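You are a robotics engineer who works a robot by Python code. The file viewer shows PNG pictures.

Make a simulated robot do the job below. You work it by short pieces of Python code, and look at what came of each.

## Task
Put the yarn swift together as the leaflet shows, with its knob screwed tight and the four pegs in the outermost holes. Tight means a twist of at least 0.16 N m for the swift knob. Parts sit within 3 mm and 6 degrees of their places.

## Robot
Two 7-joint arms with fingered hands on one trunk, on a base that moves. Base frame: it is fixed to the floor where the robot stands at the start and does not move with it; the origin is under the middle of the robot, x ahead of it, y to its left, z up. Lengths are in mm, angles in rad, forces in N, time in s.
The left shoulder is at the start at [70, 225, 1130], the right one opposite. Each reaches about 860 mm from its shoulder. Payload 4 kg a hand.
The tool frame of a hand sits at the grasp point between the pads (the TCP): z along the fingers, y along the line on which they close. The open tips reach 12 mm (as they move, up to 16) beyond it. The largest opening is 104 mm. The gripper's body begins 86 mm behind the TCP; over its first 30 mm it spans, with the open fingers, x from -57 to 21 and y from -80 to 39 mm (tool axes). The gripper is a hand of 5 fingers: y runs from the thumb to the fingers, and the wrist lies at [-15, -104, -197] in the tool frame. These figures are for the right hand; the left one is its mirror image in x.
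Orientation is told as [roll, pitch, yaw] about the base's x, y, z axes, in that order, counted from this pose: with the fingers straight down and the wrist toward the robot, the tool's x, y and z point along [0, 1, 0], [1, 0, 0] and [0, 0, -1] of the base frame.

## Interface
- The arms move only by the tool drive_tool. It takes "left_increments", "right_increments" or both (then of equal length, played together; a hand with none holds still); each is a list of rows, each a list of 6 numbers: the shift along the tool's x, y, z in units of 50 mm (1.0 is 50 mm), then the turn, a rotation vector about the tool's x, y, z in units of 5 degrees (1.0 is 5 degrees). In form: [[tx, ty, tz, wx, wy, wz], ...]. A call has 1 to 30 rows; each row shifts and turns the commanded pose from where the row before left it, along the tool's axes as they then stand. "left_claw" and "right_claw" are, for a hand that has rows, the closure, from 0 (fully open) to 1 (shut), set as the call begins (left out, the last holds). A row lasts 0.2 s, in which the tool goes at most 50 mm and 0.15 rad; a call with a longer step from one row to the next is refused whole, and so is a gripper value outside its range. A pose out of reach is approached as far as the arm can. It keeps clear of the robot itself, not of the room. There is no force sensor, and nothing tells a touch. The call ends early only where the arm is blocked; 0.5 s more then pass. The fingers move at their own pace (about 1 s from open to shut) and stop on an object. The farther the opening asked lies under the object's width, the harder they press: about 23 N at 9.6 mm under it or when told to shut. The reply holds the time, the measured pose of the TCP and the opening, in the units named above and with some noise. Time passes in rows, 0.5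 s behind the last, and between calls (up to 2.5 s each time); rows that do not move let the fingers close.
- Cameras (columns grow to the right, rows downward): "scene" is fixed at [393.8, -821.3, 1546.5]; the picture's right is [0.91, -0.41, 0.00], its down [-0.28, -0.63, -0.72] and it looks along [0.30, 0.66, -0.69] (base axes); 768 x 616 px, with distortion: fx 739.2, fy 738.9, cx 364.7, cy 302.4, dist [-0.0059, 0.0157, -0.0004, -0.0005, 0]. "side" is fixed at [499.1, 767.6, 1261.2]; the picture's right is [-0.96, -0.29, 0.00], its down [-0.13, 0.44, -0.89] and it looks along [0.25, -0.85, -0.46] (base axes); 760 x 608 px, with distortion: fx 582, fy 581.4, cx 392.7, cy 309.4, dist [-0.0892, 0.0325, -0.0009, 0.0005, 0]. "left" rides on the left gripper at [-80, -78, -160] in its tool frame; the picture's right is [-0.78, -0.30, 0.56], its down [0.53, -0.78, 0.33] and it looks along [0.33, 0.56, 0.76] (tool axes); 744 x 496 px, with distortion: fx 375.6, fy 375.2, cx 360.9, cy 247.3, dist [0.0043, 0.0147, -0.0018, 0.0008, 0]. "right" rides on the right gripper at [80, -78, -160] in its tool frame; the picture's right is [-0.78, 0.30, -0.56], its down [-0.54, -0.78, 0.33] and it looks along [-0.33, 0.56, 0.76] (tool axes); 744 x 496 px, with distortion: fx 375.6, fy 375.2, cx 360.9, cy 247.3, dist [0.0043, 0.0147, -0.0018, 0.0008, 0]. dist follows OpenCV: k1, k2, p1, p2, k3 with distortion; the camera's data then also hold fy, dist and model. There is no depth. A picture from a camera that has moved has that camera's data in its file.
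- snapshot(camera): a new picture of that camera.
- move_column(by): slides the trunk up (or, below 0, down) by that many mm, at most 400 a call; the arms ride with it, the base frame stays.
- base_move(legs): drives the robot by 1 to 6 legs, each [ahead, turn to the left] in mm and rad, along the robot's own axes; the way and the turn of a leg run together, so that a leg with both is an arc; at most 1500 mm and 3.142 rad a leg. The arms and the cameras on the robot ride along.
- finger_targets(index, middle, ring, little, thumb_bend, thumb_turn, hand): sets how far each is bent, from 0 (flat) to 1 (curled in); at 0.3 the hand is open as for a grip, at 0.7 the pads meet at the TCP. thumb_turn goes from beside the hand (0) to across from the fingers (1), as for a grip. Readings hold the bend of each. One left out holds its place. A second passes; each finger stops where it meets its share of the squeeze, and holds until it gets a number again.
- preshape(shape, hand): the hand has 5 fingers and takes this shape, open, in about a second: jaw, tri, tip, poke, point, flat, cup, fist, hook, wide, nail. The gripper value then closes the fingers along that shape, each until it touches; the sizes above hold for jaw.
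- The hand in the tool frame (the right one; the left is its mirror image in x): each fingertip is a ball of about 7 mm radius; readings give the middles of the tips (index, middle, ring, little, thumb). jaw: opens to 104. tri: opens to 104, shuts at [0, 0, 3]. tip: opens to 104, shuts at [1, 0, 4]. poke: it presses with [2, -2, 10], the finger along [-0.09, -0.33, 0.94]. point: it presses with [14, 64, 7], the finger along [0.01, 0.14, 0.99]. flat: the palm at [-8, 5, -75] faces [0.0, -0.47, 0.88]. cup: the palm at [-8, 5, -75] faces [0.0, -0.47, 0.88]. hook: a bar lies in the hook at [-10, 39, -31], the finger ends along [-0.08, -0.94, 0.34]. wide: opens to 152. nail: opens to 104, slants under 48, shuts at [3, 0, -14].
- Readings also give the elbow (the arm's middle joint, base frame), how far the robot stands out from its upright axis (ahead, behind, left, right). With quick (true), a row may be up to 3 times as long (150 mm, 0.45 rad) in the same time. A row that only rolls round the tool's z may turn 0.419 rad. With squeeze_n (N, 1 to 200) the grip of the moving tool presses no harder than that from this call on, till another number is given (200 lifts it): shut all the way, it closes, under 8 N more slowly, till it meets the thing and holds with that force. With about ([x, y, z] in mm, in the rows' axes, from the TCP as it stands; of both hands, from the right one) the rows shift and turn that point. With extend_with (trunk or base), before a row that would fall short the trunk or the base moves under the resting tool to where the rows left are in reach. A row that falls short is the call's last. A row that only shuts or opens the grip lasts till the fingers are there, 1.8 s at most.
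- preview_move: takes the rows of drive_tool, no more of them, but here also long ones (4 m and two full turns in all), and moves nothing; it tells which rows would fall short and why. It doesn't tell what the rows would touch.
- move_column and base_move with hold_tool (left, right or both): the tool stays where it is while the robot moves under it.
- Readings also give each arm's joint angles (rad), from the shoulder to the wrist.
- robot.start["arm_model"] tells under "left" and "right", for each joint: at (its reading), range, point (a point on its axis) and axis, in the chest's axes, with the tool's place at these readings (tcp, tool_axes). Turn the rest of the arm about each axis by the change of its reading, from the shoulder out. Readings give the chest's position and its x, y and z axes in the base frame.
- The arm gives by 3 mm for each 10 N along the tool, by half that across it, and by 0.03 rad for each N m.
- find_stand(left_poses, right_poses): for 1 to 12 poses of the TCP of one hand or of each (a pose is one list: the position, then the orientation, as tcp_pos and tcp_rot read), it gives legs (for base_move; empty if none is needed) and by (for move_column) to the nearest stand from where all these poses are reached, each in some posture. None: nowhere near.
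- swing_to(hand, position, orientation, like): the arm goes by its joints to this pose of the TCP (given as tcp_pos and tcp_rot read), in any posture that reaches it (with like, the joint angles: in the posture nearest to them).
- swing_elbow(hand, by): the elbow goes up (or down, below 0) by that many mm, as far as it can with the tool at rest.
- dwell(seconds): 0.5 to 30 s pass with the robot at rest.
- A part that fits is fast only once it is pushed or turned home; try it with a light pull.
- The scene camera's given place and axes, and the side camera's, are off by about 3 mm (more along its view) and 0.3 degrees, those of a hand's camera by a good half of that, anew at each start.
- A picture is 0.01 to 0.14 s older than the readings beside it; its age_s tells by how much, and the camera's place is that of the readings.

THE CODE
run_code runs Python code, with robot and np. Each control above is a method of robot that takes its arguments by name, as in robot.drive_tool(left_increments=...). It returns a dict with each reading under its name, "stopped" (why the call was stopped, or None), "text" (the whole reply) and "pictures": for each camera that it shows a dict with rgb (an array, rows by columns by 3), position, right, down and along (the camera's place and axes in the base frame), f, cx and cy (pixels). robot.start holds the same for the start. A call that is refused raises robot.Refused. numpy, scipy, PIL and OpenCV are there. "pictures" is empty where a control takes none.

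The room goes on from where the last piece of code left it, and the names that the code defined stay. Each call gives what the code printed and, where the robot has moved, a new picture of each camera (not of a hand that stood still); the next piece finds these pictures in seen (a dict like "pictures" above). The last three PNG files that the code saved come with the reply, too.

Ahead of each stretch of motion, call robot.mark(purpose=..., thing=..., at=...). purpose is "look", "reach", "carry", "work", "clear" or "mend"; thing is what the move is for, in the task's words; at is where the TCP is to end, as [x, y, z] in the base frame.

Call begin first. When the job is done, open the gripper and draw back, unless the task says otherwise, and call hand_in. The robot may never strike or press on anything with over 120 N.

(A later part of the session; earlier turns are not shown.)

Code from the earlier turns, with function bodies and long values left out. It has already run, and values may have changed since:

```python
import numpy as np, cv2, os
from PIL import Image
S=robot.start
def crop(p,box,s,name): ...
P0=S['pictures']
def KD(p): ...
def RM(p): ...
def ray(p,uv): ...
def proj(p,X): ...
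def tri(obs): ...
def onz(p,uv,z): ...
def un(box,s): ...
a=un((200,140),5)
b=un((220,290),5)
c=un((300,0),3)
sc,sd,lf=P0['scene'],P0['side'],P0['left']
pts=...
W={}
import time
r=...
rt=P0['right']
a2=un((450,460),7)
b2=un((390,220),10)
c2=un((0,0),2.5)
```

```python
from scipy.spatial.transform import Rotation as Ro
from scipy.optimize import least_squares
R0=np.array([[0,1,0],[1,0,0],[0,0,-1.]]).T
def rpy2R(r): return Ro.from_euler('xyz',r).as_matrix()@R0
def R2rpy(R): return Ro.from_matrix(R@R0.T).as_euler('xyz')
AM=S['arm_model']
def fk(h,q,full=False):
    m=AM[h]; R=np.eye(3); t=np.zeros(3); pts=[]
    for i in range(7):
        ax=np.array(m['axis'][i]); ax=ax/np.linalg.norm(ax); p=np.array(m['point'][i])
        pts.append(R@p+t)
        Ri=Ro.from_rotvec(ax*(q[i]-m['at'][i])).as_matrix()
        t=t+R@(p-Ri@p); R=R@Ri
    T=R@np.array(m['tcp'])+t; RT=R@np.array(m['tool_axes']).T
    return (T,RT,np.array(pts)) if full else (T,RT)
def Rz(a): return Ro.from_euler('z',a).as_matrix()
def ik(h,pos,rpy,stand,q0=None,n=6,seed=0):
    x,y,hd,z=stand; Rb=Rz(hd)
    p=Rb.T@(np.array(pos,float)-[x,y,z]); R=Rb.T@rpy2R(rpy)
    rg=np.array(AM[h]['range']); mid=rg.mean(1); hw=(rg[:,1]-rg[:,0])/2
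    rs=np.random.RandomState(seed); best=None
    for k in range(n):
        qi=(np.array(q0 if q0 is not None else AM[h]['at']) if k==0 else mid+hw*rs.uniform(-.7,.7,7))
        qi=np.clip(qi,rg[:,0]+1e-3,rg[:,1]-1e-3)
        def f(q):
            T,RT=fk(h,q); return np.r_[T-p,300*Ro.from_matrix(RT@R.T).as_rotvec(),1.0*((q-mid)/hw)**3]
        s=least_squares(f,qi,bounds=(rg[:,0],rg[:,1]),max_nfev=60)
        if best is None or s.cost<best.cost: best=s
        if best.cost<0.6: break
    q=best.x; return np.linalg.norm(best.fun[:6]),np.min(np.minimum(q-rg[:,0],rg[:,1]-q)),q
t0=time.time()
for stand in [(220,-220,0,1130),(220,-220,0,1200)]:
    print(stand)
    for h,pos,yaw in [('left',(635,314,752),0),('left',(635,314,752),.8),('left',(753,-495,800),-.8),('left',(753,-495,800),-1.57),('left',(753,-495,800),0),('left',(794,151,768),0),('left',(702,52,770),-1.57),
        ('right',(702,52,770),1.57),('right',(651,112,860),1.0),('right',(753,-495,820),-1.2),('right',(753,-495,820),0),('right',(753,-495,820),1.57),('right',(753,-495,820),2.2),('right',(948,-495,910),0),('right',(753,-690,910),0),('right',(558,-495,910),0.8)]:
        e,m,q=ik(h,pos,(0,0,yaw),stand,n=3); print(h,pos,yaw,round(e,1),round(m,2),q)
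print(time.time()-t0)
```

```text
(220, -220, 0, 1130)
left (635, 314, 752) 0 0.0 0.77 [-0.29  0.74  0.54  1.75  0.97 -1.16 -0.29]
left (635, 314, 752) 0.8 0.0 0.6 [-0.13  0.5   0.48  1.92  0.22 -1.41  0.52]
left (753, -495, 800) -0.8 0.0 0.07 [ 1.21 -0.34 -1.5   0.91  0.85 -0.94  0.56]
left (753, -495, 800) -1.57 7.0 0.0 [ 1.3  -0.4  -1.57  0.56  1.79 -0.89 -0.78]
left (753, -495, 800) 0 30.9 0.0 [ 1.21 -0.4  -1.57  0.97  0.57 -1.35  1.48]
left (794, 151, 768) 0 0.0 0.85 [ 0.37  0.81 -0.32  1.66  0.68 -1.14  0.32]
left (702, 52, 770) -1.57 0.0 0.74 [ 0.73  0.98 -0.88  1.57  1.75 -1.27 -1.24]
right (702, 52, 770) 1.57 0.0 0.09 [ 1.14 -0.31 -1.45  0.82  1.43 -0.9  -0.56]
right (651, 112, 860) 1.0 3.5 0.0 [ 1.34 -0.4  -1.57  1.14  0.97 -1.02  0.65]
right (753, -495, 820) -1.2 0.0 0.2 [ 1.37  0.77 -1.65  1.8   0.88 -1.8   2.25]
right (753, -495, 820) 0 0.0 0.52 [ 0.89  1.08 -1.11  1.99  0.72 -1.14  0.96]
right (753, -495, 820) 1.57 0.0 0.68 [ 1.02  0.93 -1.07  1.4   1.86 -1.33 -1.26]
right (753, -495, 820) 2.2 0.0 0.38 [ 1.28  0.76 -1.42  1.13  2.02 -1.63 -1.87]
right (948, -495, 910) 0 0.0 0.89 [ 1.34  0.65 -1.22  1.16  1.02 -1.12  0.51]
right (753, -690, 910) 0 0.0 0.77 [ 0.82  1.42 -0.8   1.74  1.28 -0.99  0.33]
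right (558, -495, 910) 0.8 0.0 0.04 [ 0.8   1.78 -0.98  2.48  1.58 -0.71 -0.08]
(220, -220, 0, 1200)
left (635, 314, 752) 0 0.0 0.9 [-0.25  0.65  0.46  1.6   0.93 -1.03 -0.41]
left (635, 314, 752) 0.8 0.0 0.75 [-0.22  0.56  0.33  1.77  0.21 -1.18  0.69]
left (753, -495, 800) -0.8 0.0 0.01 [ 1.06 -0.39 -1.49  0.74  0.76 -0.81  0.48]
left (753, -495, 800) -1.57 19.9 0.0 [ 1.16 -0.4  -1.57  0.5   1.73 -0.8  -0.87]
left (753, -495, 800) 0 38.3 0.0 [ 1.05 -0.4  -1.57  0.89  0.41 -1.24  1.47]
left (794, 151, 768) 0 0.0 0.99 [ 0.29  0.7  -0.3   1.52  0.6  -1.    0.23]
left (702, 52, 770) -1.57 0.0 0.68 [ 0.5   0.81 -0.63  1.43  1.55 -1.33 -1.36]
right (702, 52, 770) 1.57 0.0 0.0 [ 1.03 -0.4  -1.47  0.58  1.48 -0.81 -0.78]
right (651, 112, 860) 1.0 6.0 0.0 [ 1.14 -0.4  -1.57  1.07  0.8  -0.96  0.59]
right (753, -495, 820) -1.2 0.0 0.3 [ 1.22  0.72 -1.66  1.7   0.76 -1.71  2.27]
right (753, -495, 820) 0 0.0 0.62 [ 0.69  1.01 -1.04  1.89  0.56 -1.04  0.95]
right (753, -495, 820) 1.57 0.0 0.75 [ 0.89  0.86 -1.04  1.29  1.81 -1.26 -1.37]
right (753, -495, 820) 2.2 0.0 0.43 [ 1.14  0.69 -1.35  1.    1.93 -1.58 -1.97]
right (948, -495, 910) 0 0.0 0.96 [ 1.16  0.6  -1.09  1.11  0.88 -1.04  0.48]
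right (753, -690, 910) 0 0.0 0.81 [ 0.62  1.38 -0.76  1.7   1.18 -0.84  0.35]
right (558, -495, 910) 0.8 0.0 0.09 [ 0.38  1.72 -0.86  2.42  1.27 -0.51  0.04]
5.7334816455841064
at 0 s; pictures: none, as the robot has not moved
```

```python
_pre={}
for h in AM:
    m=AM[h]; ax=np.array(m['axis']); ax/=np.linalg.norm(ax,axis=1)[:,None]
    Ks=np.array([[[0,-a_[2],a_[1]],[a_[2],0,-a_[0]],[-a_[1],a_[0],0]] for a_ in ax])
    u,_,vt=np.linalg.svd(np.array(m['tool_axes']).T)
    _pre[h]=(ax,Ks,Ks@Ks,np.array(m['point']),np.array(m['at']),np.array(m['tcp']),u@vt,np.array(m['range']))
def fkJ(h,q):
    ax,Ks,K2,pt,at,tcp,ta,rg=_pre[h]; d=q-at
    Rs=np.eye(3)+np.sin(d)[:,None,None]*Ks+(1-np.cos(d))[:,None,None]*K2
    R=np.eye(3);t=np.zeros(3);A=np.zeros((7,3));Pp=np.zeros((7,3))
    for i in range(7):
        A[i]=R@ax[i];Pp[i]=R@pt[i]+t; t=t+R@(pt[i]-Rs[i]@pt[i]); R=R@Rs[i]
    T=R@tcp+t
    return T,R@ta,np.vstack([np.cross(A,T-Pp).T,300*A.T]),Pp
def ik2(h,pos,R,stand,q0=None,it=60):
    x,y,hd,z=stand; Rb=Rz(hd); p=Rb.T@(np.array(pos,float)-[x,y,z]); R=Rb.T@R
    rg=_pre[h][-1]; q=np.array(q0 if q0 is not None else [0.8,0.6,-0.7,1.5,0.9,-1.1,0.3],float)
    for k in range(it):
        T,RT,J,Pp=fkJ(h,q); e=np.r_[p-T,300*cv2.Rodrigues(R@RT.T)[0][:,0]]
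        lo=q-rg[:,0];hi=rg[:,1]-q
        g=np.maximum(0,.5-lo)**2-np.maximum(0,.5-hi)**2
        Ji=J.T@np.linalg.inv(J@J.T+100*np.eye(6))
        dq=Ji@e+((np.eye(7)-Ji@J)@g*(1.0 if k<it-8 else 0))
        dq*=min(1,.4/np.abs(dq).max()) if np.abs(dq).max()>0 else 1
        q=np.clip(q+dq,rg[:,0],rg[:,1])
    mm=np.minimum(q-rg[:,0],rg[:,1]-q); mm[3]=min(mm[3],q[3]-0.35)
    en=np.linalg.norm(e)
    return (mm.min() if en<1 else -en/100),q
L1=[((635,314,752),0.5),((794,151,768),0.04),((749,151,768),0.04),((753,-495,830),-.8),((753,-460,800),-0.05),((788,-495,800),-1.62)]
R2=[((702,52,770),1.5),((651,112,860),1.2),((753,-495,820),-1.2),((753,-495,820),1.9),((948,-495,910),0.3),((753,-690,910),0),((558,-495,910),0.3),((753,-300,910),0.8)]
t0=time.time()
for y in (-160,-200,-240,-280):
  for z in (1130,1190):
    for hd in (-.5,-.35,-.2):
        print('L',y,z,hd,np.array([ik2('left',p,rpy2R((0,0,w)),(240,y,hd,z))[0] for p,w in L1]))
    for hd in (0,.15,.3):
        print('R',y,z,hd,np.array([ik2('right',p,rpy2R((0,0,w)),(240,y,hd,z))[0] for p,w in R2]))
print(time.time()-t0)
```

```text
L -160 1130 -0.5 [0.4  0.44 0.32 0.51 0.27 0.54]
L -160 1130 -0.35 [0.38 0.49 0.35 0.36 0.27 0.31]
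L -160 1130 -0.2 [ 0.38  0.56  0.41  0.17  0.07 -0.68]
R -160 1130 0 [ 0.32  0.2   0.23  0.39  0.76  0.88 -0.35  0.52]
R -160 1130 0.15 [ 0.48  0.35  0.21  0.41  0.77  0.63 -0.59  0.4 ]
R -160 1130 0.3 [ 0.66  0.47  0.22  0.53  0.84  0.48 -0.44  0.29]
L -160 1190 -0.5 [0.3  0.56 0.44 0.5  0.39 0.5 ]
L -160 1190 -0.35 [0.37 0.6  0.48 0.34 0.25 0.19]
L -160 1190 -0.2 [ 0.51  0.68  0.53  0.15  0.04 -1.03]
R -160 1190 0 [ 0.3   0.2   0.17  0.41  0.72  0.91 -0.07  0.55]
R -160 1190 0.15 [ 0.46  0.35  0.22  0.45  0.89  0.68 -0.29  0.43]
R -160 1190 0.3 [ 0.65  0.49  0.28  0.58  0.98  0.37 -0.3   0.33]
L -200 1130 -0.5 [0.39 0.52 0.39 0.59 0.21 0.66]
L -200 1130 -0.35 [0.47 0.55 0.42 0.44 0.31 0.44]
L -200 1130 -0.2 [0.49 0.61 0.47 0.3  0.21 0.2 ]
R -200 1130 0 [ 0.21  0.08  0.25  0.41  0.76  0.76 -0.89  0.53]
R -200 1130 0.15 [ 0.38  0.25  0.22  0.43  0.75  0.61 -1.25  0.4 ]
R -200 1130 0.3 [ 0.55  0.39  0.17  0.57  0.81  0.45 -1.17  0.29]
L -200 1190 -0.5 [0.22 0.63 0.52 0.61 0.35 0.63]
L -200 1190 -0.35 [0.39 0.67 0.54 0.44 0.35 0.4 ]
L -200 1190 -0.2 [0.57 0.73 0.59 0.28 0.19 0.06]
R -200 1190 0 [ 0.17  0.07  0.11  0.43  0.79  0.79 -0.57  0.56]
R -200 1190 0.15 [ 0.36  0.25  0.18  0.48  0.88  0.64 -0.9   0.43]
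R -200 1190 0.3 [ 0.53  0.4   0.21  0.63  0.95  0.41 -1.    0.32]
L -240 1130 -0.5 [0.36 0.6  0.49 0.57 0.19 0.78]
L -240 1130 -0.35 [0.52 0.63 0.5  0.55 0.26 0.56]
L -240 1130 -0.2 [0.61 0.68 0.54 0.39 0.32 0.34]
R -240 1130 0 [ 0.06 -0.45  0.28  0.42  0.74  0.66 -1.33  0.55]
R -240 1130 0.15 [ 0.28  0.13  0.26  0.45  0.73  0.58 -1.85  0.42]
R -240 1130 0.3 [ 0.44  0.31  0.18  0.59  0.77  0.39 -1.89  0.3 ]
L -240 1190 -0.5 [0.16 0.72 0.55 0.7  0.32 0.75]
L -240 1190 -0.35 [0.43 0.74 0.62 0.54 0.39 0.52]
L -240 1190 -0.2 [0.55 0.8  0.66 0.38 0.3  0.3 ]
R -240 1190 0 [ 0.   -0.54 -0.12  0.45  0.83  0.69 -0.96  0.59]
R -240 1190 0.15 [ 0.24  0.12  0.15  0.51  0.85  0.61 -1.46  0.45]
R -240 1190 0.3 [ 0.42  0.3   0.18  0.65  0.91  0.48 -1.69  0.33]
L -280 1130 -0.5 [0.33 0.61 0.53 0.56 0.2  0.84]
L -280 1130 -0.35 [0.51 0.72 0.59 0.6  0.23 0.67]
L -280 1130 -0.2 [0.65 0.77 0.63 0.48 0.31 0.45]
R -280 1130 0 [-0.81 -1.43  0.25  0.44  0.73  0.57 -1.48  0.54]
R -280 1130 0.15 [ 0.14 -0.07  0.3   0.47  0.7   0.49 -2.38  0.46]
R -280 1130 0.3 [ 0.35  0.2   0.24  0.6   0.73  0.4  -2.6   0.33]
L -280 1190 -0.5 [0.13 0.76 0.58 0.69 0.3  0.86]
L -280 1190 -0.35 [0.34 0.83 0.71 0.65 0.36 0.64]
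L -280 1190 -0.2 [0.54 0.88 0.74 0.47 0.39 0.42]
R -280 1190 0 [-1.46 -1.56  0.18  0.48  0.84  0.6  -1.14  0.62]
R -280 1190 0.15 [ 0.08 -0.2  -0.06  0.55  0.83  0.52 -1.89  0.49]
R -280 1190 0.3 [ 0.31  0.19  0.18  0.68  0.86  0.47 -2.38  0.36]
6.427461624145508
at 0 s; pictures: none, as the robot has not moved
```

```python
def avg(cam,n=8):
    ims=[]
    for i in range(n):
        p=robot.snapshot(camera=cam)['pictures'][cam]; ims.append(p['rgb'].astype(float))
    p=dict(p); p['rgb']=np.clip(np.mean(ims,0)+.5,0,255).astype(np.uint8); p['std']=np.std(ims,0).mean(); return p
A0={c_:avg(c_) for c_ in ('scene','side','left','right')}
print({k:v['std'] for k,v in A0.items()})
def zoom(p,cx_,cy_,w,s,marks=None,h=None,grid=True):
    h=h or w
    x0=int(round(cx_-w/2));y0=int(round(cy_-h/2))
    im=np.array(Image.fromarray(p['rgb']).crop((x0,y0,x0+w,y0+h)).resize((w*s,h*s),Image.BICUBIC))
    im=np.ascontiguousarray(im)
    if grid:
        st=10 if w<=160 else 20
        for u in range((x0//st+1)*st,x0+w,st):
            X=int((u-x0+.5)*s-.5); cv2.line(im,(X,0),(X,8),(255,255,0),1); cv2.putText(im,str(u),(X-12,20),0,.38,(255,255,0),1)
        for v in range((y0//st+1)*st,y0+h,st):
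            Y=int((v-y0+.5)*s-.5); cv2.line(im,(0,Y),(8,Y),(255,255,0),1); cv2.putText(im,str(v),(10,Y+4),0,.38,(255,255,0),1)
    for m in (marks or []):
        col=(255,0,0)
        if isinstance(m,tuple) and len(m)==2 and isinstance(m[1],tuple) and len(m[1])==3: m,col=m
        m=np.atleast_2d(np.array(m,float))
        for uv in m:
            X=(uv[0]-x0+.5)*s-.5;Y=(uv[1]-y0+.5)*s-.5
            if abs(X)<1e4 and abs(Y)<1e4: cv2.circle(im,(int(X*16),int(Y*16)),(16 if len(m)>8 else 40),col,-1,cv2.LINE_AA,4)
    return im
def save(ims,name):
    if not isinstance(ims,list): ims=[ims]
    H=max(i.shape[0] for i in ims)
    Image.fromarray(np.hstack([np.pad(i,((0,H-i.shape[0]),(0,4),(0,0))) for i in ims])).save(name)
def circ(c_,r,n=40):
    t=np.linspace(0,2*np.pi,n,endpoint=False); return np.array(c_,float)+np.c_[r*np.cos(t),r*np.sin(t),0*t]
def ortho(p,x0,x1,y0,y1,z,s=6,st=10):
    # top view: up = +x, left = +y
    xs=np.arange(x1,x0,-1/s); ys=np.arange(y1,y0,-1/s)
    G=np.stack(np.meshgrid(xs,ys,indexing='ij'),-1).reshape(-1,2)
    K,D=KD(p); Xc=(np.c_[G,np.full(len(G),z)]-np.array(p['position']))@RM(p).T
    x=Xc[:,0]/Xc[:,2];y=Xc[:,1]/Xc[:,2];r2=x*x+y*y;k=1+D[0]*r2+D[1]*r2*r2+D[4]*r2**3
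    u=K[0,0]*(x*k+2*D[2]*x*y+D[3]*(r2+2*x*x))+K[0,2]; v=K[1,1]*(y*k+D[2]*(r2+2*y*y)+2*D[3]*x*y)+K[1,2]
    im=cv2.remap(p['rgb'],u.reshape(len(xs),-1).astype(np.float32),v.reshape(len(xs),-1).astype(np.float32),cv2.INTER_CUBIC)
    for X in range(int(np.ceil(x0/st))*st,int(x1),st):
        r=int(round((x1-X)*s)); cv2.line(im,(0,r),(8,r),(255,255,0),1); cv2.putText(im,str(X),(10,r+4),0,.38,(255,255,0),1)
        for Y in range(int(np.ceil(y0/st))*st,int(y1),st): cv2.circle(im,(int(round((y1-Y)*s)),r),1,(0,255,255),-1)
    for Y in range(int(np.ceil(y0/st))*st,int(y1),st):
        cc=int(round((y1-Y)*s)); cv2.line(im,(cc,0),(cc,8),(255,255,0),1); cv2.putText(im,str(Y),(cc-12,20),0,.38,(255,255,0),1)
    return im
save([ortho(A0[k],590,670,275,355,755,6) for k in ('scene','side','left')],'a.png')
save([zoom(A0['side'],395,515,70,8),zoom(A0['scene'],230,190,50,10),zoom(A0['left'],362,348,60,8)],'b.png')
print(onz(sd,(607,325),0),onz(sd,(640,312),0),onz(sd,(505,283),0))
print(proj(sc,rt['position']),proj(sc,lf['position']),proj(sd,lf['position']))
print(robot.preview_move(left_increments=[[1,0,0,0,0,18],[1,0,0,0,0,0]]))
```

```text
{'scene': np.float64(0.7424275375727971), 'side': np.float64(0.6902366724394844), 'left': np.float64(3.795003218381452), 'right': np.float64(6.621423355924131)}
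[  226.04 -1671.7      0.  ] [   70.43 -1848.56     0.  ] [  723.7  -1986.39     0.  ]
[ 33.27 185.16] [113.69  54.67] [597.16 134.94]
{'stopped': None, 'text': 'every row is in reach\nleft fingertips at the last pose, as now bent (base frame): [[592.0, 166.0, 980.0], [609.0, 165.0, 979.0], [626.0, 164.0, 983.0], [641.0, 167.0, 1002.0], [598.0, 283.0, 981.0]]', 'every row is in reach': '', 'left fingertips at the last pose, as now bent (base frame)': [[592.0, 166.0, 980.0], [609.0, 165.0, 979.0], [626.0, 164.0, 983.0], [641.0, 167.0, 1002.0], [598.0, 283.0, 981.0]], 'pictures': {}}
at 0 s; pictures: scene, side, a.png, b.png
```

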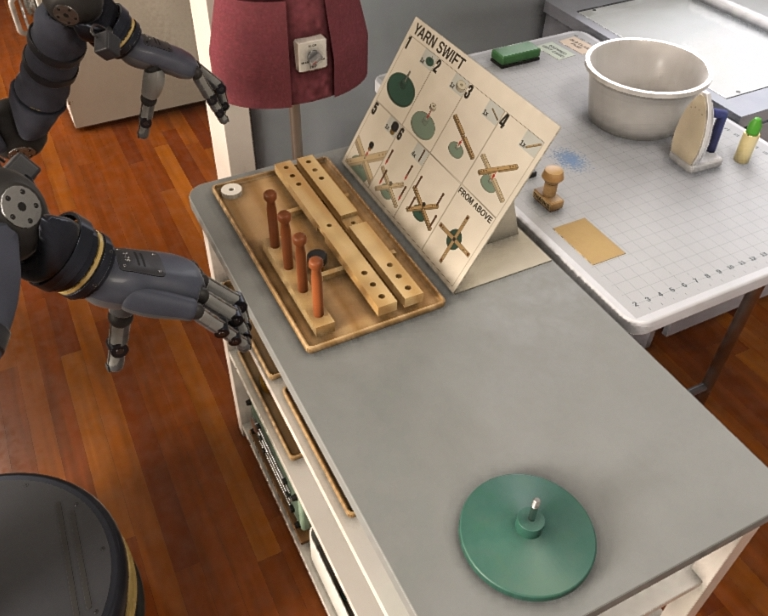

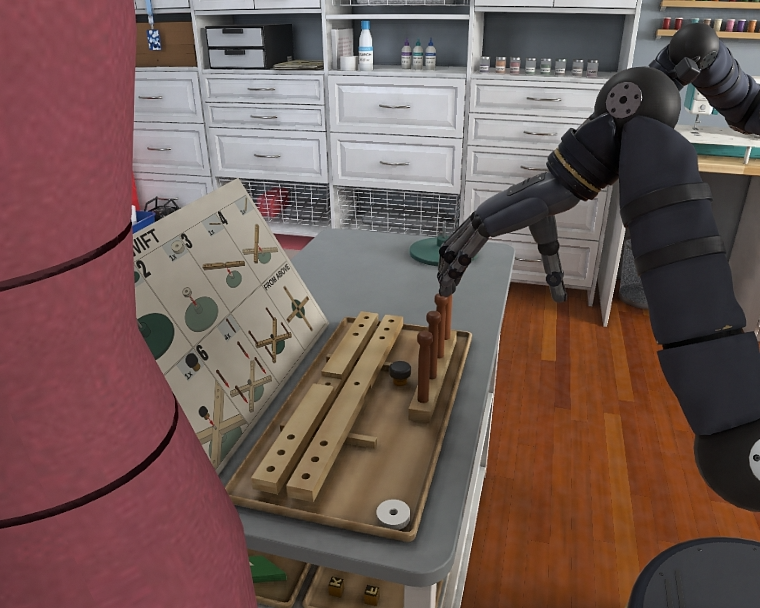

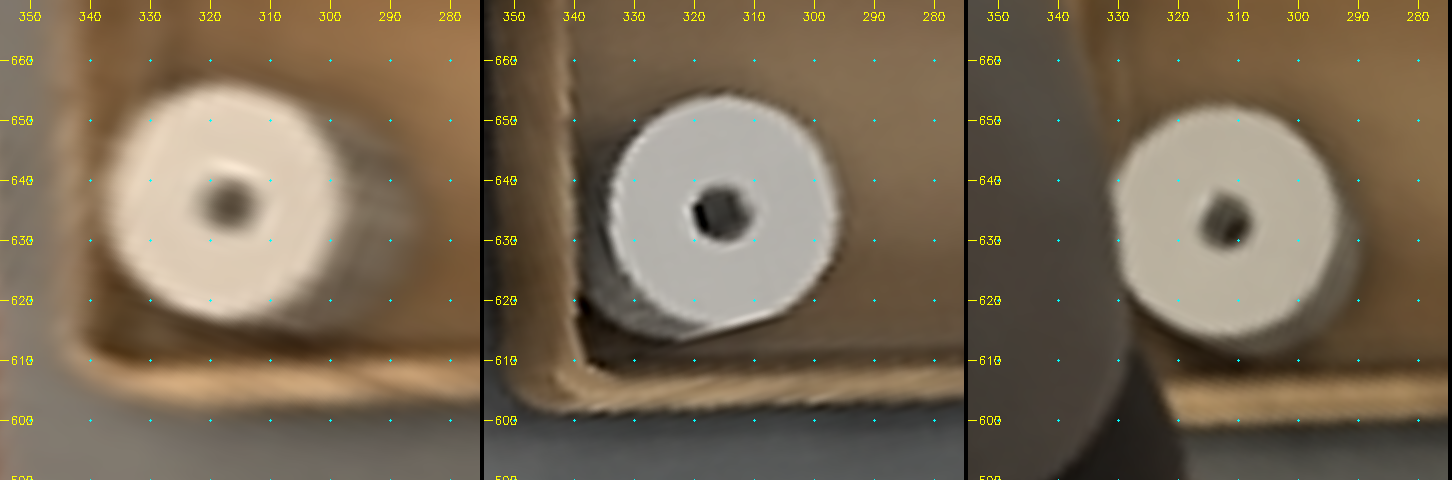

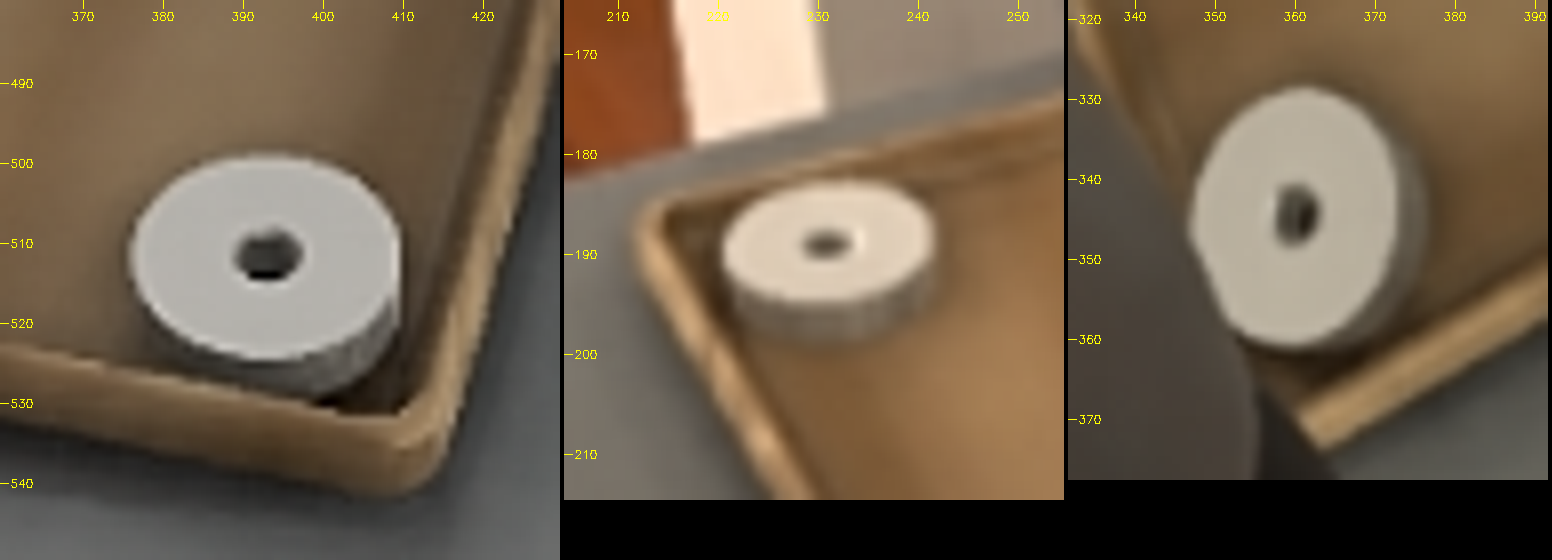

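```python
ST=dict(S); LOG=[]
CMD={h:(np.array(S[h+'_tcp_pos'],float),rpy2R(S[h+'_tcp_rot'])) for h in ('left','right')}
def pose(h,st=None):
    st=st or ST; return np.array(st[h+'_tcp_pos'],float),rpy2R(st[h+'_tcp_rot'])
def upd(r):
    for k,v in r.items():
        if k!='pictures': ST[k]=v
    LOG.append({k:v for k,v in r.items() if k!='pictures'}); return r
def show(h):
    p,R=pose(h); print('t',ST['t'],h,'pos',p,'rpy',np.round(ST[h+'_tcp_rot'],3).tolist(),'open',ST[h+'_opening'],'stopped',ST['stopped'],'| meas-cmd',p-CMD[h][0],np.round(Ro.from_matrix(R@CMD[h][1].T).as_rotvec(),4).tolist())
    print('   tips',np.array(ST[h+'_fingertips']).tolist(),'q',np.array(ST[h+'_joint angles']),'chest',ST['chest position'])
def mkposes(p0,R0_,wps,v=220,w=0.65,blend=25,n=None):
    # smooth path through waypoints [(pos,R),...]; v mm/s, w rad/s peak
    P=[np.array(p0,float)];Rr=[Ro.from_matrix(R0_)]
    for p,R in wps: P.append(np.array(p,float)); Rr.append(Ro.from_matrix(R))
    dp=[];dr=[];T=[]
    for i in range(len(P)-1):
        dp.append(P[i+1]-P[i]); dr.append((Rr[i+1]*Rr[i].inv()).as_rotvec())
        T.append(max(np.linalg.norm(dp[-1])/v,np.linalg.norm(dr[-1])/w,1e-3))
    tt=np.r_[0,np.cumsum(T)]; tot=tt[-1]; ramp=min(0.4,max(tot,0.2))
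    N=n or max(2,int(np.ceil((tot+ramp)/0.2)))
    ts=np.linspace(0,1,N+1)[1:]; a_=min(.5,ramp/(N*0.2))
    def prof(u):
        vm=1/(1-a_)
        return vm*u*u/(2*a_) if u<a_ else (1-vm*(1-u)**2/(2*a_) if u>1-a_ else vm*(u-a_/2))
    def at(t):
        t=min(max(t,0),tot); i=min(np.searchsorted(tt,t,side='right')-1,len(T)-1); f=(t-tt[i])/T[i]
        return P[i]+f*dp[i],Ro.from_rotvec(dr[i]*f)*Rr[i]
    out=[]
    for u in ts:
        t=prof(u)*tot; hb=min(blend/v,t,tot-t)
        p=np.mean([at(t+s)[0] for s in np.linspace(-hb,hb,9)],0); out.append((p,at(t)[1].as_matrix()))
    return out
def torows(p,R,poses):
    rows=[]
    for p1,R1 in poses:
        rows.append(np.r_[R.T@(p1-p)/50,np.degrees(Ro.from_matrix(R.T@R1).as_rotvec())/5].round(5).tolist()); p,R=p1,R1
    return rows
def YR(yaw,roll=0,pitch=0): return rpy2R((roll,pitch,yaw))
def play(h,poses,claw=None,prev=False,**kw):
    rows=torows(*CMD[h],poses)
    if prev:
        for i in [0]:
            print(len(rows),robot.preview_move(**{h+'_increments':rows[:30]})['text'])
        return
    for i in range(0,len(rows),30):
        a_={h+'_increments':rows[i:i+30]}; a_.update(kw)
        if claw is not None: a_[h+'_claw']=claw
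        r=upd(robot.drive_tool(**a_))
        if r['stopped']:
            print('STOPPED',r['stopped']); CMD[h]=pose(h); break
        CMD[h]=poses[min(i+30,len(rows))-1]
    show(h); return r
def go(h,wps,claw=None,v=220,w=0.65,blend=25,n=None,prev=False,**kw):
    return play(h,mkposes(*CMD[h],wps,v,w,blend,n),claw,prev,**kw)
def hold(h,claw,n=1,**kw): return play(h,[CMD[h]]*n,claw,**kw)
CMD['left']=(np.array([547.8,174.8,983.2]),YR(0)); CMD['right']=(np.array([430.0,-291.4,1016.4]),YR(0))
wp=[((637,312,805),YR(-np.pi/4))]
go('left',wp,prev=True)
robot.mark(purpose='reach',thing='washer',at=[638,311,759])
r=go('left',wp,claw=0.54)
print(r['text']); print(r['pictures'].keys())
```

```text
9 every row is in reach
left fingertips at the last pose, as now bent (base frame): [[674.0, 266.0, 801.0], [686.0, 278.0, 800.0], [699.0, 289.0, 804.0], [708.0, 302.0, 823.0], [595.0, 353.0, 802.0]]
t 2.2 left pos [637.6 311.1 804. ] rpy [-0.007, -0.001, -0.782] open 48.3 stopped None | meas-cmd [ 0.6 -0.9 -1. ] [-0.0057, 0.0042, 0.0034]
   tips [[-5.4, 31.4, 3.9], [11.1, 31.6, 3.8], [27.4, 31.6, -0.1], [41.4, 33.3, -11.8], [0.3, -30.4, 2.6]] q [ 0.74  0.59 -0.34  1.22  1.11 -1.33 -0.71] chest [-0.2, -0.1, 1130.4]
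t: 2.2
left_tcp_pos: [637.6, 311.1, 804.0]
left_tcp_rot: [-0.007, -0.001, -0.782]
left_opening: 48.3
left_shape: jaw
left_bend: [0.52, 0.52, 0.51, 0.52, 0.5, 1.0]
left_fingertips: [[-5.4, 31.4, 3.9], [11.1, 31.6, 3.8], [27.4, 31.6, -0.1], [41.4, 33.3, -11.8], [0.3, -30.4, 2.6]]
left_joint angles: [0.74, 0.595, -0.344, 1.215, 1.112, -1.328, -0.709]
left_elbow: [272.2, 404.2, 940.6]
right_tcp_pos: [430.7, -291.6, 1016.4]
right_tcp_rot: [0.0, 0.0, -0.001]
right_opening: 103.6
right_shape: jaw
right_bend: [0.3, 0.3, 0.3, 0.3, 0.3, 0.97]
right_fingertips: [[5.9, 58.1, 2.8], [-11.1, 59.1, 3.7], [-28.0, 58.9, -0.4], [-43.3, 57.3, -19.5], [-0.1, -58.6, 2.2]]
right_joint angles: [1.047, 1.321, -0.658, 2.363, 1.237, -1.569, 0.922]
right_elbow: [157.4, -542.4, 1093.8]
left joints allow a turn about the tool's z of: [0.873, -2.967]
trunk travel left (down, up): [-625.0, 315.0]
robot x, y, heading: [2.2, -1.1, -0.002]
stands out: [708.0, 270.0, 478.0, 616.0]
chest position: [-0.2, -0.1, 1130.4]
chest axes: [[1.0, 0.0, -0.0002], [0.0, 1.0, 0.0], [0.0002, 0.0, 1.0]]
dict_keys([])
at 2 s; pictures: scene, left, side
```

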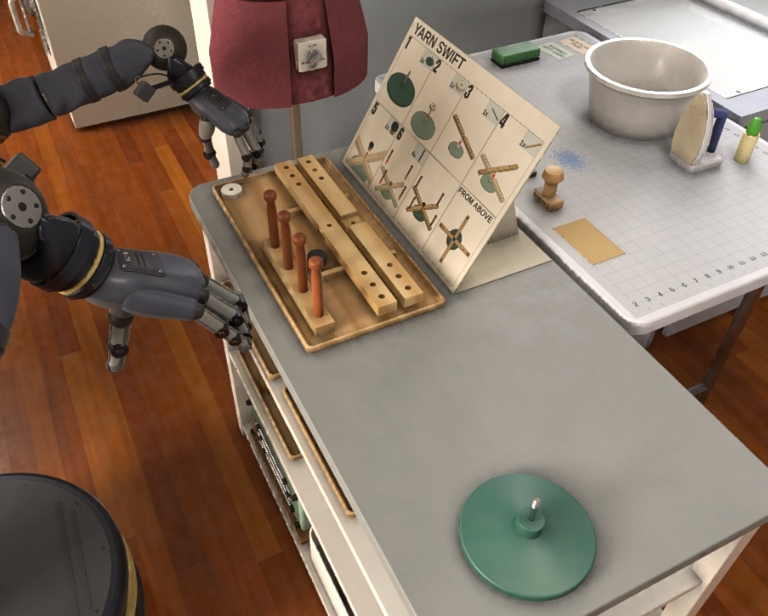

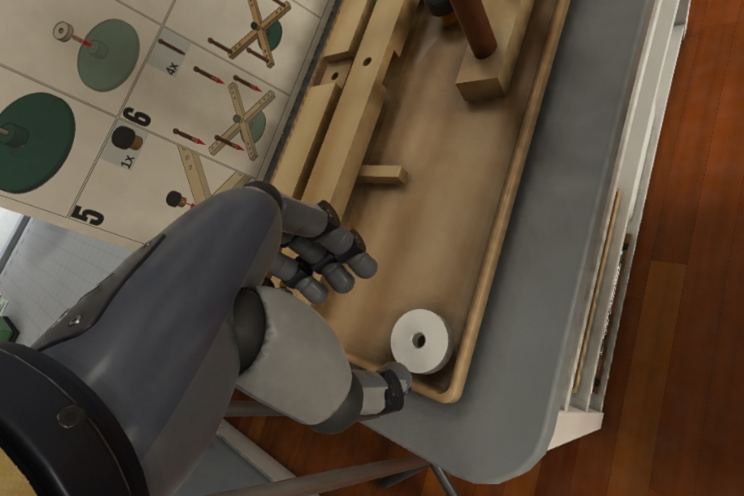

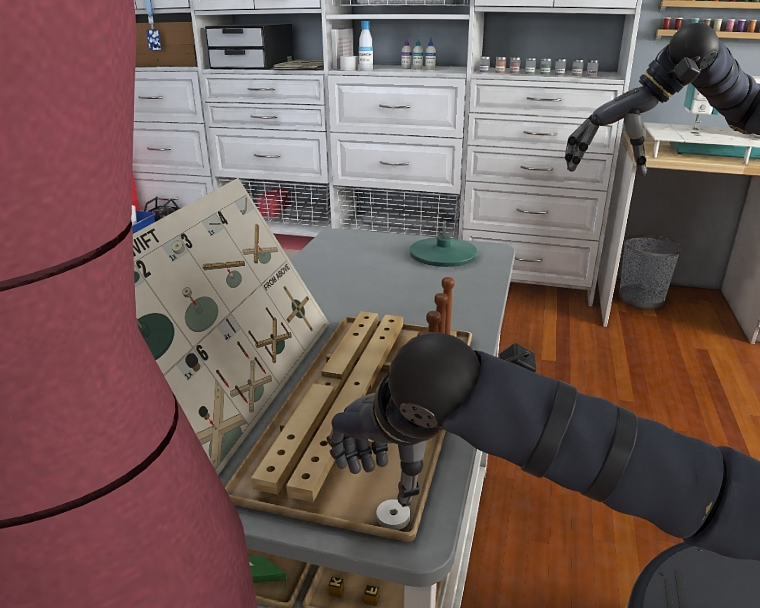

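```python
from scipy.ndimage import map_coordinates, gaussian_filter
def gray(p,ch=None):
    key='_g'+str(ch)
    if key not in p:
        g=p['rgb'].astype(float); p[key]=g.mean(2) if ch is None else g@np.array(ch,float)
    return p[key]
def fitcirc(p,C,r,sign=1,dr=3.5,ch=None,angs=None,fixr=False,it=3,R=None,ret=False):
    # circle in the plane through C (axes R), edge brighter outside if sign=1
    C=np.array(C,float); g=gray(p,ch); R=np.eye(3) if R is None else R
    th=np.radians(np.arange(0,360,6.)) if angs is None else np.radians(np.array(angs,float))
    for k in range(it):
        rs=np.arange(max(r-dr,0.2),r+dr,.1)
        loc=np.stack([np.outer(np.cos(th),rs),np.outer(np.sin(th),rs),np.zeros((len(th),len(rs)))],-1).reshape(-1,3)
        uv=proj(p,C+loc@R.T); I=map_coordinates(g,[uv[:,1],uv[:,0]],order=3,mode='nearest').reshape(len(th),-1)
        G=gaussian_filter(np.gradient(I,axis=1),(0,2)); G=G*sign if sign else np.abs(G)
        j=G.argmax(1); w=G.max(1); ok=(j>1)&(j<len(rs)-2)&(w>0.25*np.median(w))
        E=np.c_[np.cos(th)*rs[j],np.sin(th)*rs[j]][ok]
        if len(E)<6: return None
        f=lambda x:np.linalg.norm(E-x[:2],axis=1)-(r if fixr else x[2])
        s=least_squares(f,[0,0,r],loss='cauchy',f_scale=.25)
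        Ew=C+np.c_[E,0*E[:,0]]@R.T
        C=C+R@np.r_[s.x[:2],0]; r=r if fixr else s.x[2]; dr=max(dr*.7,1.5)
    out=(C,r,np.median(np.abs(s.fun)))
    return out+(Ew,) if ret else out
PICS={}  # name -> picture (raw)
def reg(name,p,cam): p=dict(p); p['cam']=cam; p['st']=dict(ST); PICS[name]=p; return p
for k in ('scene','side'): reg(k,A0[k],k)
reg('l0',P0['left'],'left'); reg('r0',P0['right'],'right'); reg('l1',seen['left'],'left')
reg('side1',avg('side'),'side')
OBS={}
holes=['B_l3','B_l2','B_l1','B_c','B_r1','B_r2','B_r3','A_l3','A_l2','A_l1','A_c','A_r1','A_r2','A_r3']
vis={'scene':holes,'side':holes,'l0':[h for h in holes if not h.startswith('A_l')],'r0':['B_r2','B_r3','A_r2','A_r3'],'l1':['A_c','B_c']}
for n,hs in vis.items():
    for h in hs:
        o=fitcirc(PICS[n],W[h],4.5,dr=4.2,it=4)
        OBS[n,h]=proj(PICS[n],o[0]); print(n,h,o[0],round(o[1],2),round(o[2],2))
for n in ('scene','side','l0','l1'):
    o=fitcirc(PICS[n],W['washer'],19,sign=-1,dr=5,it=4); OBS[n,'washer']=proj(PICS[n],o[0]); print(n,o, fitcirc(PICS[n],o[0],4.6))
p=PICS['l1']; tp,tR=pose('left'); tips=tp+np.array(ST['left_fingertips'])@tR.T
save([zoom(p,390,320,200,5,[proj(p,tips)]),ortho(p,590,670,275,355,755,6)],'a.png')
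save([zoom(PICS['side1'],443,247,80,10)],'b.png')
```

```text
scene B_l3 [744.12 314.1  775.54] 4.47 0.21
scene B_l2 [745.48 283.54 775.36] 4.73 0.21
scene B_l1 [746.26 252.85 775.59] 4.48 0.12
scene B_c [750.63 116.78 775.38] 3.96 0.09
scene B_r1 [754.64 -19.33 775.5 ] 4.68 0.11
scene B_r2 [755.95 -49.15 775.13] 4.68 0.1
scene B_r3 [756.89 -79.21 774.94] 4.79 0.1
scene A_l3 [788.78 313.01 776.77] 4.56 0.1
scene A_l2 [789.86 283.   776.32] 4.65 0.17
scene A_l1 [790.84 252.35 776.49] 4.52 0.11
scene A_c [795.18 117.84 766.22] 3.58 0.19
scene A_r1 [800.02 -18.13 775.05] 4.79 0.18
scene A_r2 [800.95 -48.36 775.08] 4.85 0.1
scene A_r3 [802.03 -78.49 774.91] 4.81 0.11
side B_l3 [742.93 311.   775.54] 4.92 0.1
side B_l2 [744.21 280.88 775.36] 4.93 0.1
side B_l1 [745.22 250.79 775.59] 5.04 0.08
side B_c [750.17 114.78 775.38] 3.98 0.1
side B_r1 [754.79 -21.27 775.5 ] 4.59 0.15
side B_r2 [756.48 -51.21 775.13] 4.45 0.12
side B_r3 [757.6  -81.63 774.94] 4.82 0.12
side A_l3 [787.22 313.47 776.77] 5.01 0.09
side A_l2 [788.61 282.98 776.32] 4.93 0.09
side A_l1 [789.61 252.84 776.49] 4.97 0.11
side A_c [795.55 116.39 766.22] 3.9 0.21
side A_r1 [800.54 -19.79 775.05] 4.98 0.19
side A_r2 [801.91 -50.69 775.08] 4.85 0.23
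side A_r3 [802.87 -80.98 774.91] 4.63 0.25
l0 B_l3 [740.06 308.76 775.54] 4.81 0.1
l0 B_l2 [741.08 279.09 775.36] 4.77 0.01
l0 B_l1 [741.91 249.28 775.59] 4.86 0.09
l0 B_c [746.27 115.34 775.38] 4.04 0.09
l0 B_r1 [750.58 -18.66 775.5 ] 4.89 0.0
l0 B_r2 [751.65 -48.63 775.13] 4.89 0.09
l0 B_r3 [752.91 -78.56 774.94] 4.96 0.08
l0 A_c [791.11 116.28 766.22] 3.85 0.1
l0 A_r1 [795.73 -17.99 775.05] 4.81 0.09
l0 A_r2 [796.68 -47.83 775.08] 4.9 0.1
l0 A_r3 [797.66 -77.65 774.91] 4.83 0.09
r0 B_r2 [752.03 -46.57 775.13] 4.81 0.1
r0 B_r3 [753.28 -76.48 774.94] 4.77 0.09
r0 A_r2 [797.09 -45.33 775.08] 4.85 0.1
r0 A_r3 [798.34 -75.4  774.91] 4.77 0.1
l1 A_c [789.61 118.06 766.22] 3.95 0.1
l1 B_c [744.76 117.21 775.38] 4.11 0.09
scene (array([636.5 , 318.01, 754.84]), np.float64(19.37570110626822), np.float64(0.1734715323294047)) (array([635.93, 316.89, 754.84]), np.float64(4.048200693323871), np.float64(0.11227105776042046))
side (array([634.79, 315.07, 754.84]), np.float64(19.11910112965819), np.float64(0.12207723293501616)) (array([634.29, 315.21, 754.84]), np.float64(4.63393034259488), np.float64(0.1972916781332712))
l0 (array([633.25, 312.69, 754.84]), np.float64(18.97136245517331), np.float64(0.10488883939737903)) (array([633.17, 312.34, 754.84]), np.float64(4.281058626381698), np.float64(0.15939340374004773))
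l1 (array([631.47, 313.99, 754.84]), np.float64(18.805798951483887), np.float64(0.07290383073946316)) (array([631.  , 313.97, 754.84]), np.float64(4.328083663582167), np.float64(0.08806261243080593))
at 2 s; pictures: a.png, b.png
```

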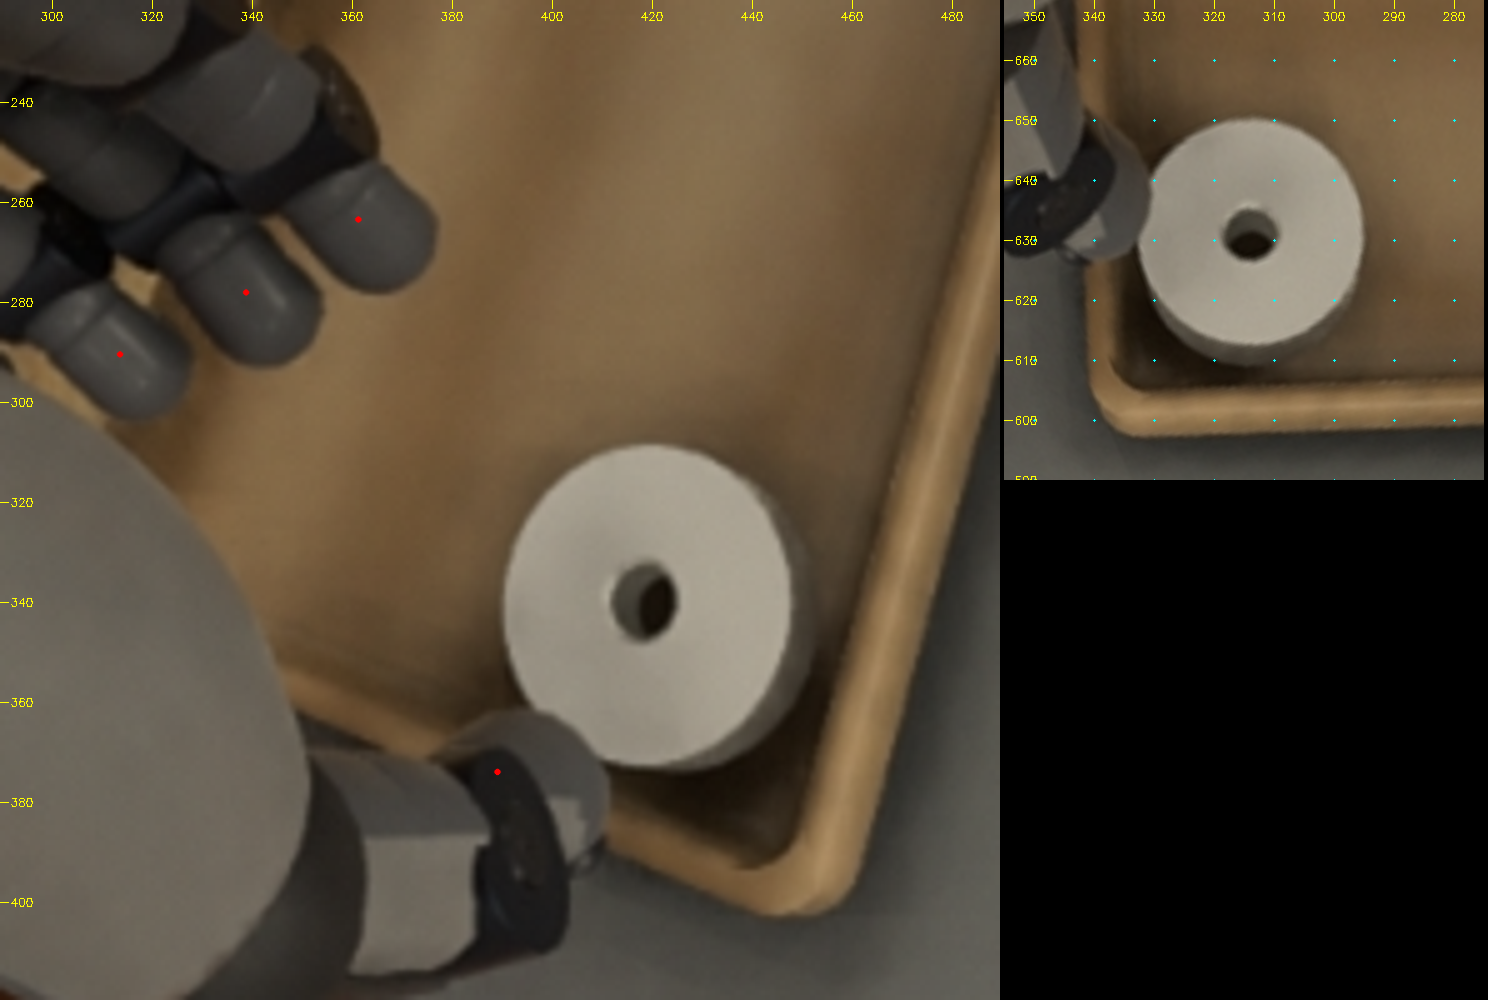

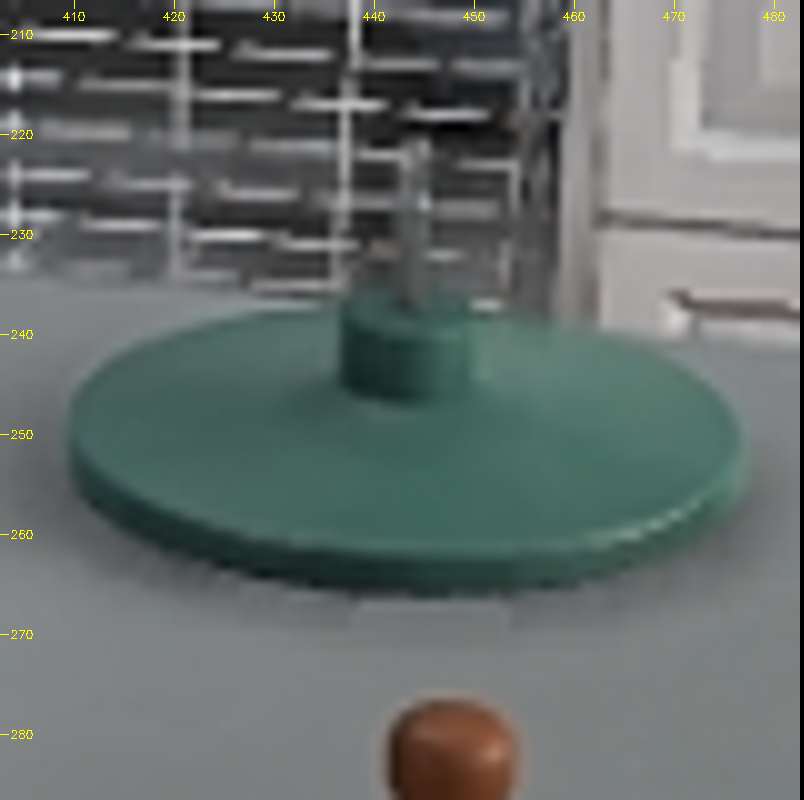

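```python
def mount_of(p):
    h=p['cam']; tp,tR=pose(h,p['st']); return tR.T@(np.array(p['position'])-tp), RM(p)@tR
for n in ('l0','l1','r0'): m=mount_of(PICS[n]); print(n,m[0],np.round(m[1],4).tolist())
CAL={k:np.zeros(6) for k in ('scene','side','left','right')}; PN={}
def corr(p,cal=None,pn=None):
    # cal: shift (camera axes, mm) and turn (camera axes, mrad); pn: per-picture error of the tool (base axes)
    cal=CAL[p['cam']] if cal is None else cal
    R=RM(p); o=np.array(p['position'],float)+R.T@cal[:3]; R=cv2.Rodrigues(cal[3:]*1e-3)[0]@R
    if pn is not None:
        tp=np.array(p['st'][p['cam']+'_tcp_pos']); Q=cv2.Rodrigues(pn[3:]*1e-3)[0]
        o=tp+pn[:3]+Q@(o-tp); R=R@Q.T
    q=dict(p); q.update(position=o,right=R[0],down=R[1],along=R[2]); return q
def C_(n): return corr(PICS[n],None,PN.get(n))
def fproj(p,X):
    R=np.array([p['right'],p['down'],p['along']]); Xc=(X-p['position'])@R.T; D=p['dist']
    x=Xc[:,0]/Xc[:,2];y=Xc[:,1]/Xc[:,2];r2=x*x+y*y;k=1+D[0]*r2+D[1]*r2*r2
    return np.c_[p['f']*(x*k+2*D[2]*x*y+D[3]*(r2+2*x*x))+p['cx'],p['fy']*(y*k+D[2]*(r2+2*y*y)+2*D[3]*x*y)+p['cy']]
TIPOBS=[]  # (pic, tool point, uv, sigma px)
SIG={}; EXTRA=[]
def BA(verbose=True,sp=0.4,sr=1.2):
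    global PN
    pn_names=[n for n in PICS if PICS[n]['cam'] in('left','right') and any(k[0]==n for k in OBS)]
    pts=sorted({k[1] for k in OBS}); cams=list(CAL)
    x0=np.r_[np.concatenate([CAL[c_] for c_ in cams]),np.concatenate([PN.get(n,np.zeros(6)) for n in pn_names]),np.concatenate([W[k] for k in pts])]
    by={}
    for (n,k),uv in OBS.items(): by.setdefault(n,[]).append((pts.index(k),uv,SIG.get((n,k),.25)))
    by={n:(np.array([a_[0] for a_ in v]),np.array([a_[1] for a_ in v],float),np.array([a_[2] for a_ in v])) for n,v in by.items()}
    def unp(x):
        cal={c_:x[6*i:6*i+6] for i,c_ in enumerate(cams)}; o=24
        pn={n:x[o+6*i:o+6*i+6] for i,n in enumerate(pn_names)}; o+=6*len(pn_names)
        return cal,pn,x[o:].reshape(-1,3)
    def f(x,det=False):
        cal,pn,X=unp(x); res=[]; d={}
        for n,(idx,uv,sg) in by.items():
            p=PICS[n]; q=corr(p,cal[p['cam']],pn.get(n)); e=fproj(q,X[idx])-uv; d[n]=e
            e=(e/sg[:,None]).ravel(); res.append(np.sign(e)*np.sqrt(2*4*(np.sqrt(1+e*e/4)-1)+1e-18))
        for n,T,uv,sg in TIPOBS:
            p=PICS[n]; tp,tR=pose(p['cam'],p['st']); e=fproj(corr(p,cal[p['cam']]),(tp+tR@np.array(T))[None])[0]-uv; res.append(e/sg); d['tip',n,tuple(T)]=e
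        for c_ in cams:
            s=np.array([3,3,5,5,5,5.]) if c_ in('scene','side') else np.array([1.7,1.7,2.5,3,3,3]); res.append(cal[c_]/s)
        for n in pn_names: res.append(pn[n]/np.array([sp,sp,sp,sr,sr,sr]))
        Xd=dict(zip(pts,X))
        for g in EXTRA: res.append(np.atleast_1d(g(Xd)))
        return d if det else np.concatenate(res)
    s=least_squares(f,x0,method='lm' if len(f(x0))>=len(x0) else 'trf')
    cal,pn,X=unp(s.x); CAL.update({k:v.copy() for k,v in cal.items()}); PN={k:v.copy() for k,v in pn.items()}
    for k,v in zip(pts,X): W[k]=v.copy()
    cov=np.linalg.pinv(s.jac.T@s.jac); sdv=np.sqrt(np.diag(cov))[-3*len(pts):].reshape(-1,3); BA.sd=dict(zip(pts,sdv))
    if verbose:
        for k,v in CAL.items(): print('cal',k,v)
        for k,v in PN.items(): print('pn',k,v)
        for k,e in f(s.x,True).items(): print('res',k,np.round(np.sqrt(np.mean(e**2)),2),np.round(np.abs(e).max(),2))
EXTRA.append(lambda X:np.array([X[k][2]-X['B_c'][2] for k in holes if k not in('A_c','B_c')])/0.3)
BA()
for k in holes+['washer']: print(k,W[k],BA.sd[k])
p=C_('l1'); print(proj(p,tips))
```

```text
l0 [-273.5    33.57 -335.66] [[-0.7556, 0.3352, 0.5628], [-0.1641, -0.9286, 0.3327], [0.6341, 0.1591, 0.7567]]
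l1 [ -80.96  -78.39 -158.82] [[-0.7748, -0.2944, 0.5594], [0.5348, -0.7772, 0.3316], [0.3372, 0.5561, 0.7597]]
r0 [  80.62  -79.08 -158.9 ] [[-0.7761, 0.2966, -0.5566], [-0.5349, -0.7771, 0.3316], [-0.3342, 0.555, 0.7617]]
cal scene [-2.52 -1.7   4.23  2.69 -0.14  3.99]
cal side [ 0.83  2.02  2.4   1.08 -1.31  0.71]
cal left [-1.07  0.2  -0.93  2.41 -0.59  1.22]
cal right [ 0.62  0.4   1.2   1.23 -1.37 -0.4 ]
pn l0 [-0.05 -0.02  0.22 -0.55 -0.2   0.48]
pn r0 [ 0.01 -0.05 -0.01 -0.13  0.02 -0.2 ]
pn l1 [ 0.08  0.02 -0.18  0.54  0.34 -0.23]
res scene 0.07 0.21
res side 0.07 0.22
res l0 0.06 0.13
res r0 0.02 0.06
res l1 0.05 0.07
B_l3 [740.43 311.46 773.78] [0.91 1.03 1.75]
B_l2 [741.66 281.51 773.66] [0.9  1.01 1.74]
B_l1 [742.69 251.48 773.72] [0.89 0.98 1.74]
B_c [747.44 116.46 773.69] [0.9  0.96 1.73]
B_r1 [752.07 -18.58 773.78] [1.01 1.05 1.74]
B_r2 [753.32 -48.65 773.63] [1.02 1.09 1.73]
B_r3 [754.39 -78.68 773.65] [1.05 1.11 1.74]
A_l3 [785.32 312.77 773.73] [0.98 1.1  1.76]
A_l2 [786.43 282.68 773.67] [0.97 1.08 1.76]
A_l1 [787.53 252.44 773.67] [0.96 1.07 1.75]
A_c [792.42 117.66 764.54] [0.93 0.98 1.77]
A_r1 [797.33 -17.57 773.6 ] [1.05 1.07 1.75]
A_r2 [798.36 -47.61 773.7 ] [1.07 1.11 1.75]
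A_r3 [799.41 -77.66 773.63] [1.1  1.13 1.76]
washer [632.87 315.21 752.88] [0.92 0.96 1.74]
[[362.75 261.97]
 [340.32 276.5 ]
 [315.16 288.82]
 [283.37 293.39]
 [390.7  371.81]]
at 2 s; pictures: none, as the robot has not moved
```

```python
PICS['l0']['st']=dict(S); PICS['r0']['st']=dict(S)
for n in ('l0','l1','r0'): m=mount_of(PICS[n]); print(n,m[0],np.round(m[1],4).tolist())
BA(False)
reg('scene1',avg('scene'),'scene')
def tipsW(h,st=None):
    st=st or ST; tp,tR=pose(h,st); return tp+np.array(st[h+'_fingertips'])@tR.T
def balls(p,T,r=7):
    out=[]
    for t in T:
        d=t-p['position']; d/=np.linalg.norm(d); u=np.cross(d,[0,0,1.]);u/=np.linalg.norm(u); v=np.cross(d,u)
        th=np.linspace(0,2*np.pi,16,endpoint=False); out.append(proj(p,t+r*(np.outer(np.cos(th),u)+np.outer(np.sin(th),v))))
    return out
p=C_('scene1'); q=C_('side1'); s0=C_('side'); c0=C_('scene')
TL=tipsW('left'); TR=tipsW('right'); TL0=tipsW('left',S)
save([zoom(p,235,155,70,10,balls(p,TL)),zoom(q,385,480,80,9,balls(q,TL))],'a.png')
save([zoom(p,115,360,30,14,balls(p,TR)),zoom(p,235,335,40,12,balls(p,TR)),zoom(c0,185,120,100,6,balls(c0,TL0))],'b.png')
l=C_('l1'); l0=C_('l0')
save([zoom(l,360,325,130,6,balls(l,TL),h=160),zoom(l0,345,230,60,6,balls(l0,TL0)),zoom(l0,415,440,60,6,balls(l0,TL0))],'c.png')
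```

```text
l0 [ -80.22  -78.1  -157.94] [[-0.7744, -0.297, 0.5587], [0.5368, -0.7759, 0.3314], [0.335, 0.5565, 0.7603]]
l1 [ -80.96  -78.39 -158.82] [[-0.7748, -0.2944, 0.5594], [0.5348, -0.7772, 0.3316], [0.3372, 0.5561, 0.7597]]
r0 [  80.52  -78.88 -158.7 ] [[-0.7761, 0.2966, -0.5566], [-0.5349, -0.7771, 0.3316], [-0.3342, 0.555, 0.7617]]
at 2 s; pictures: a.png, b.png, c.png
```

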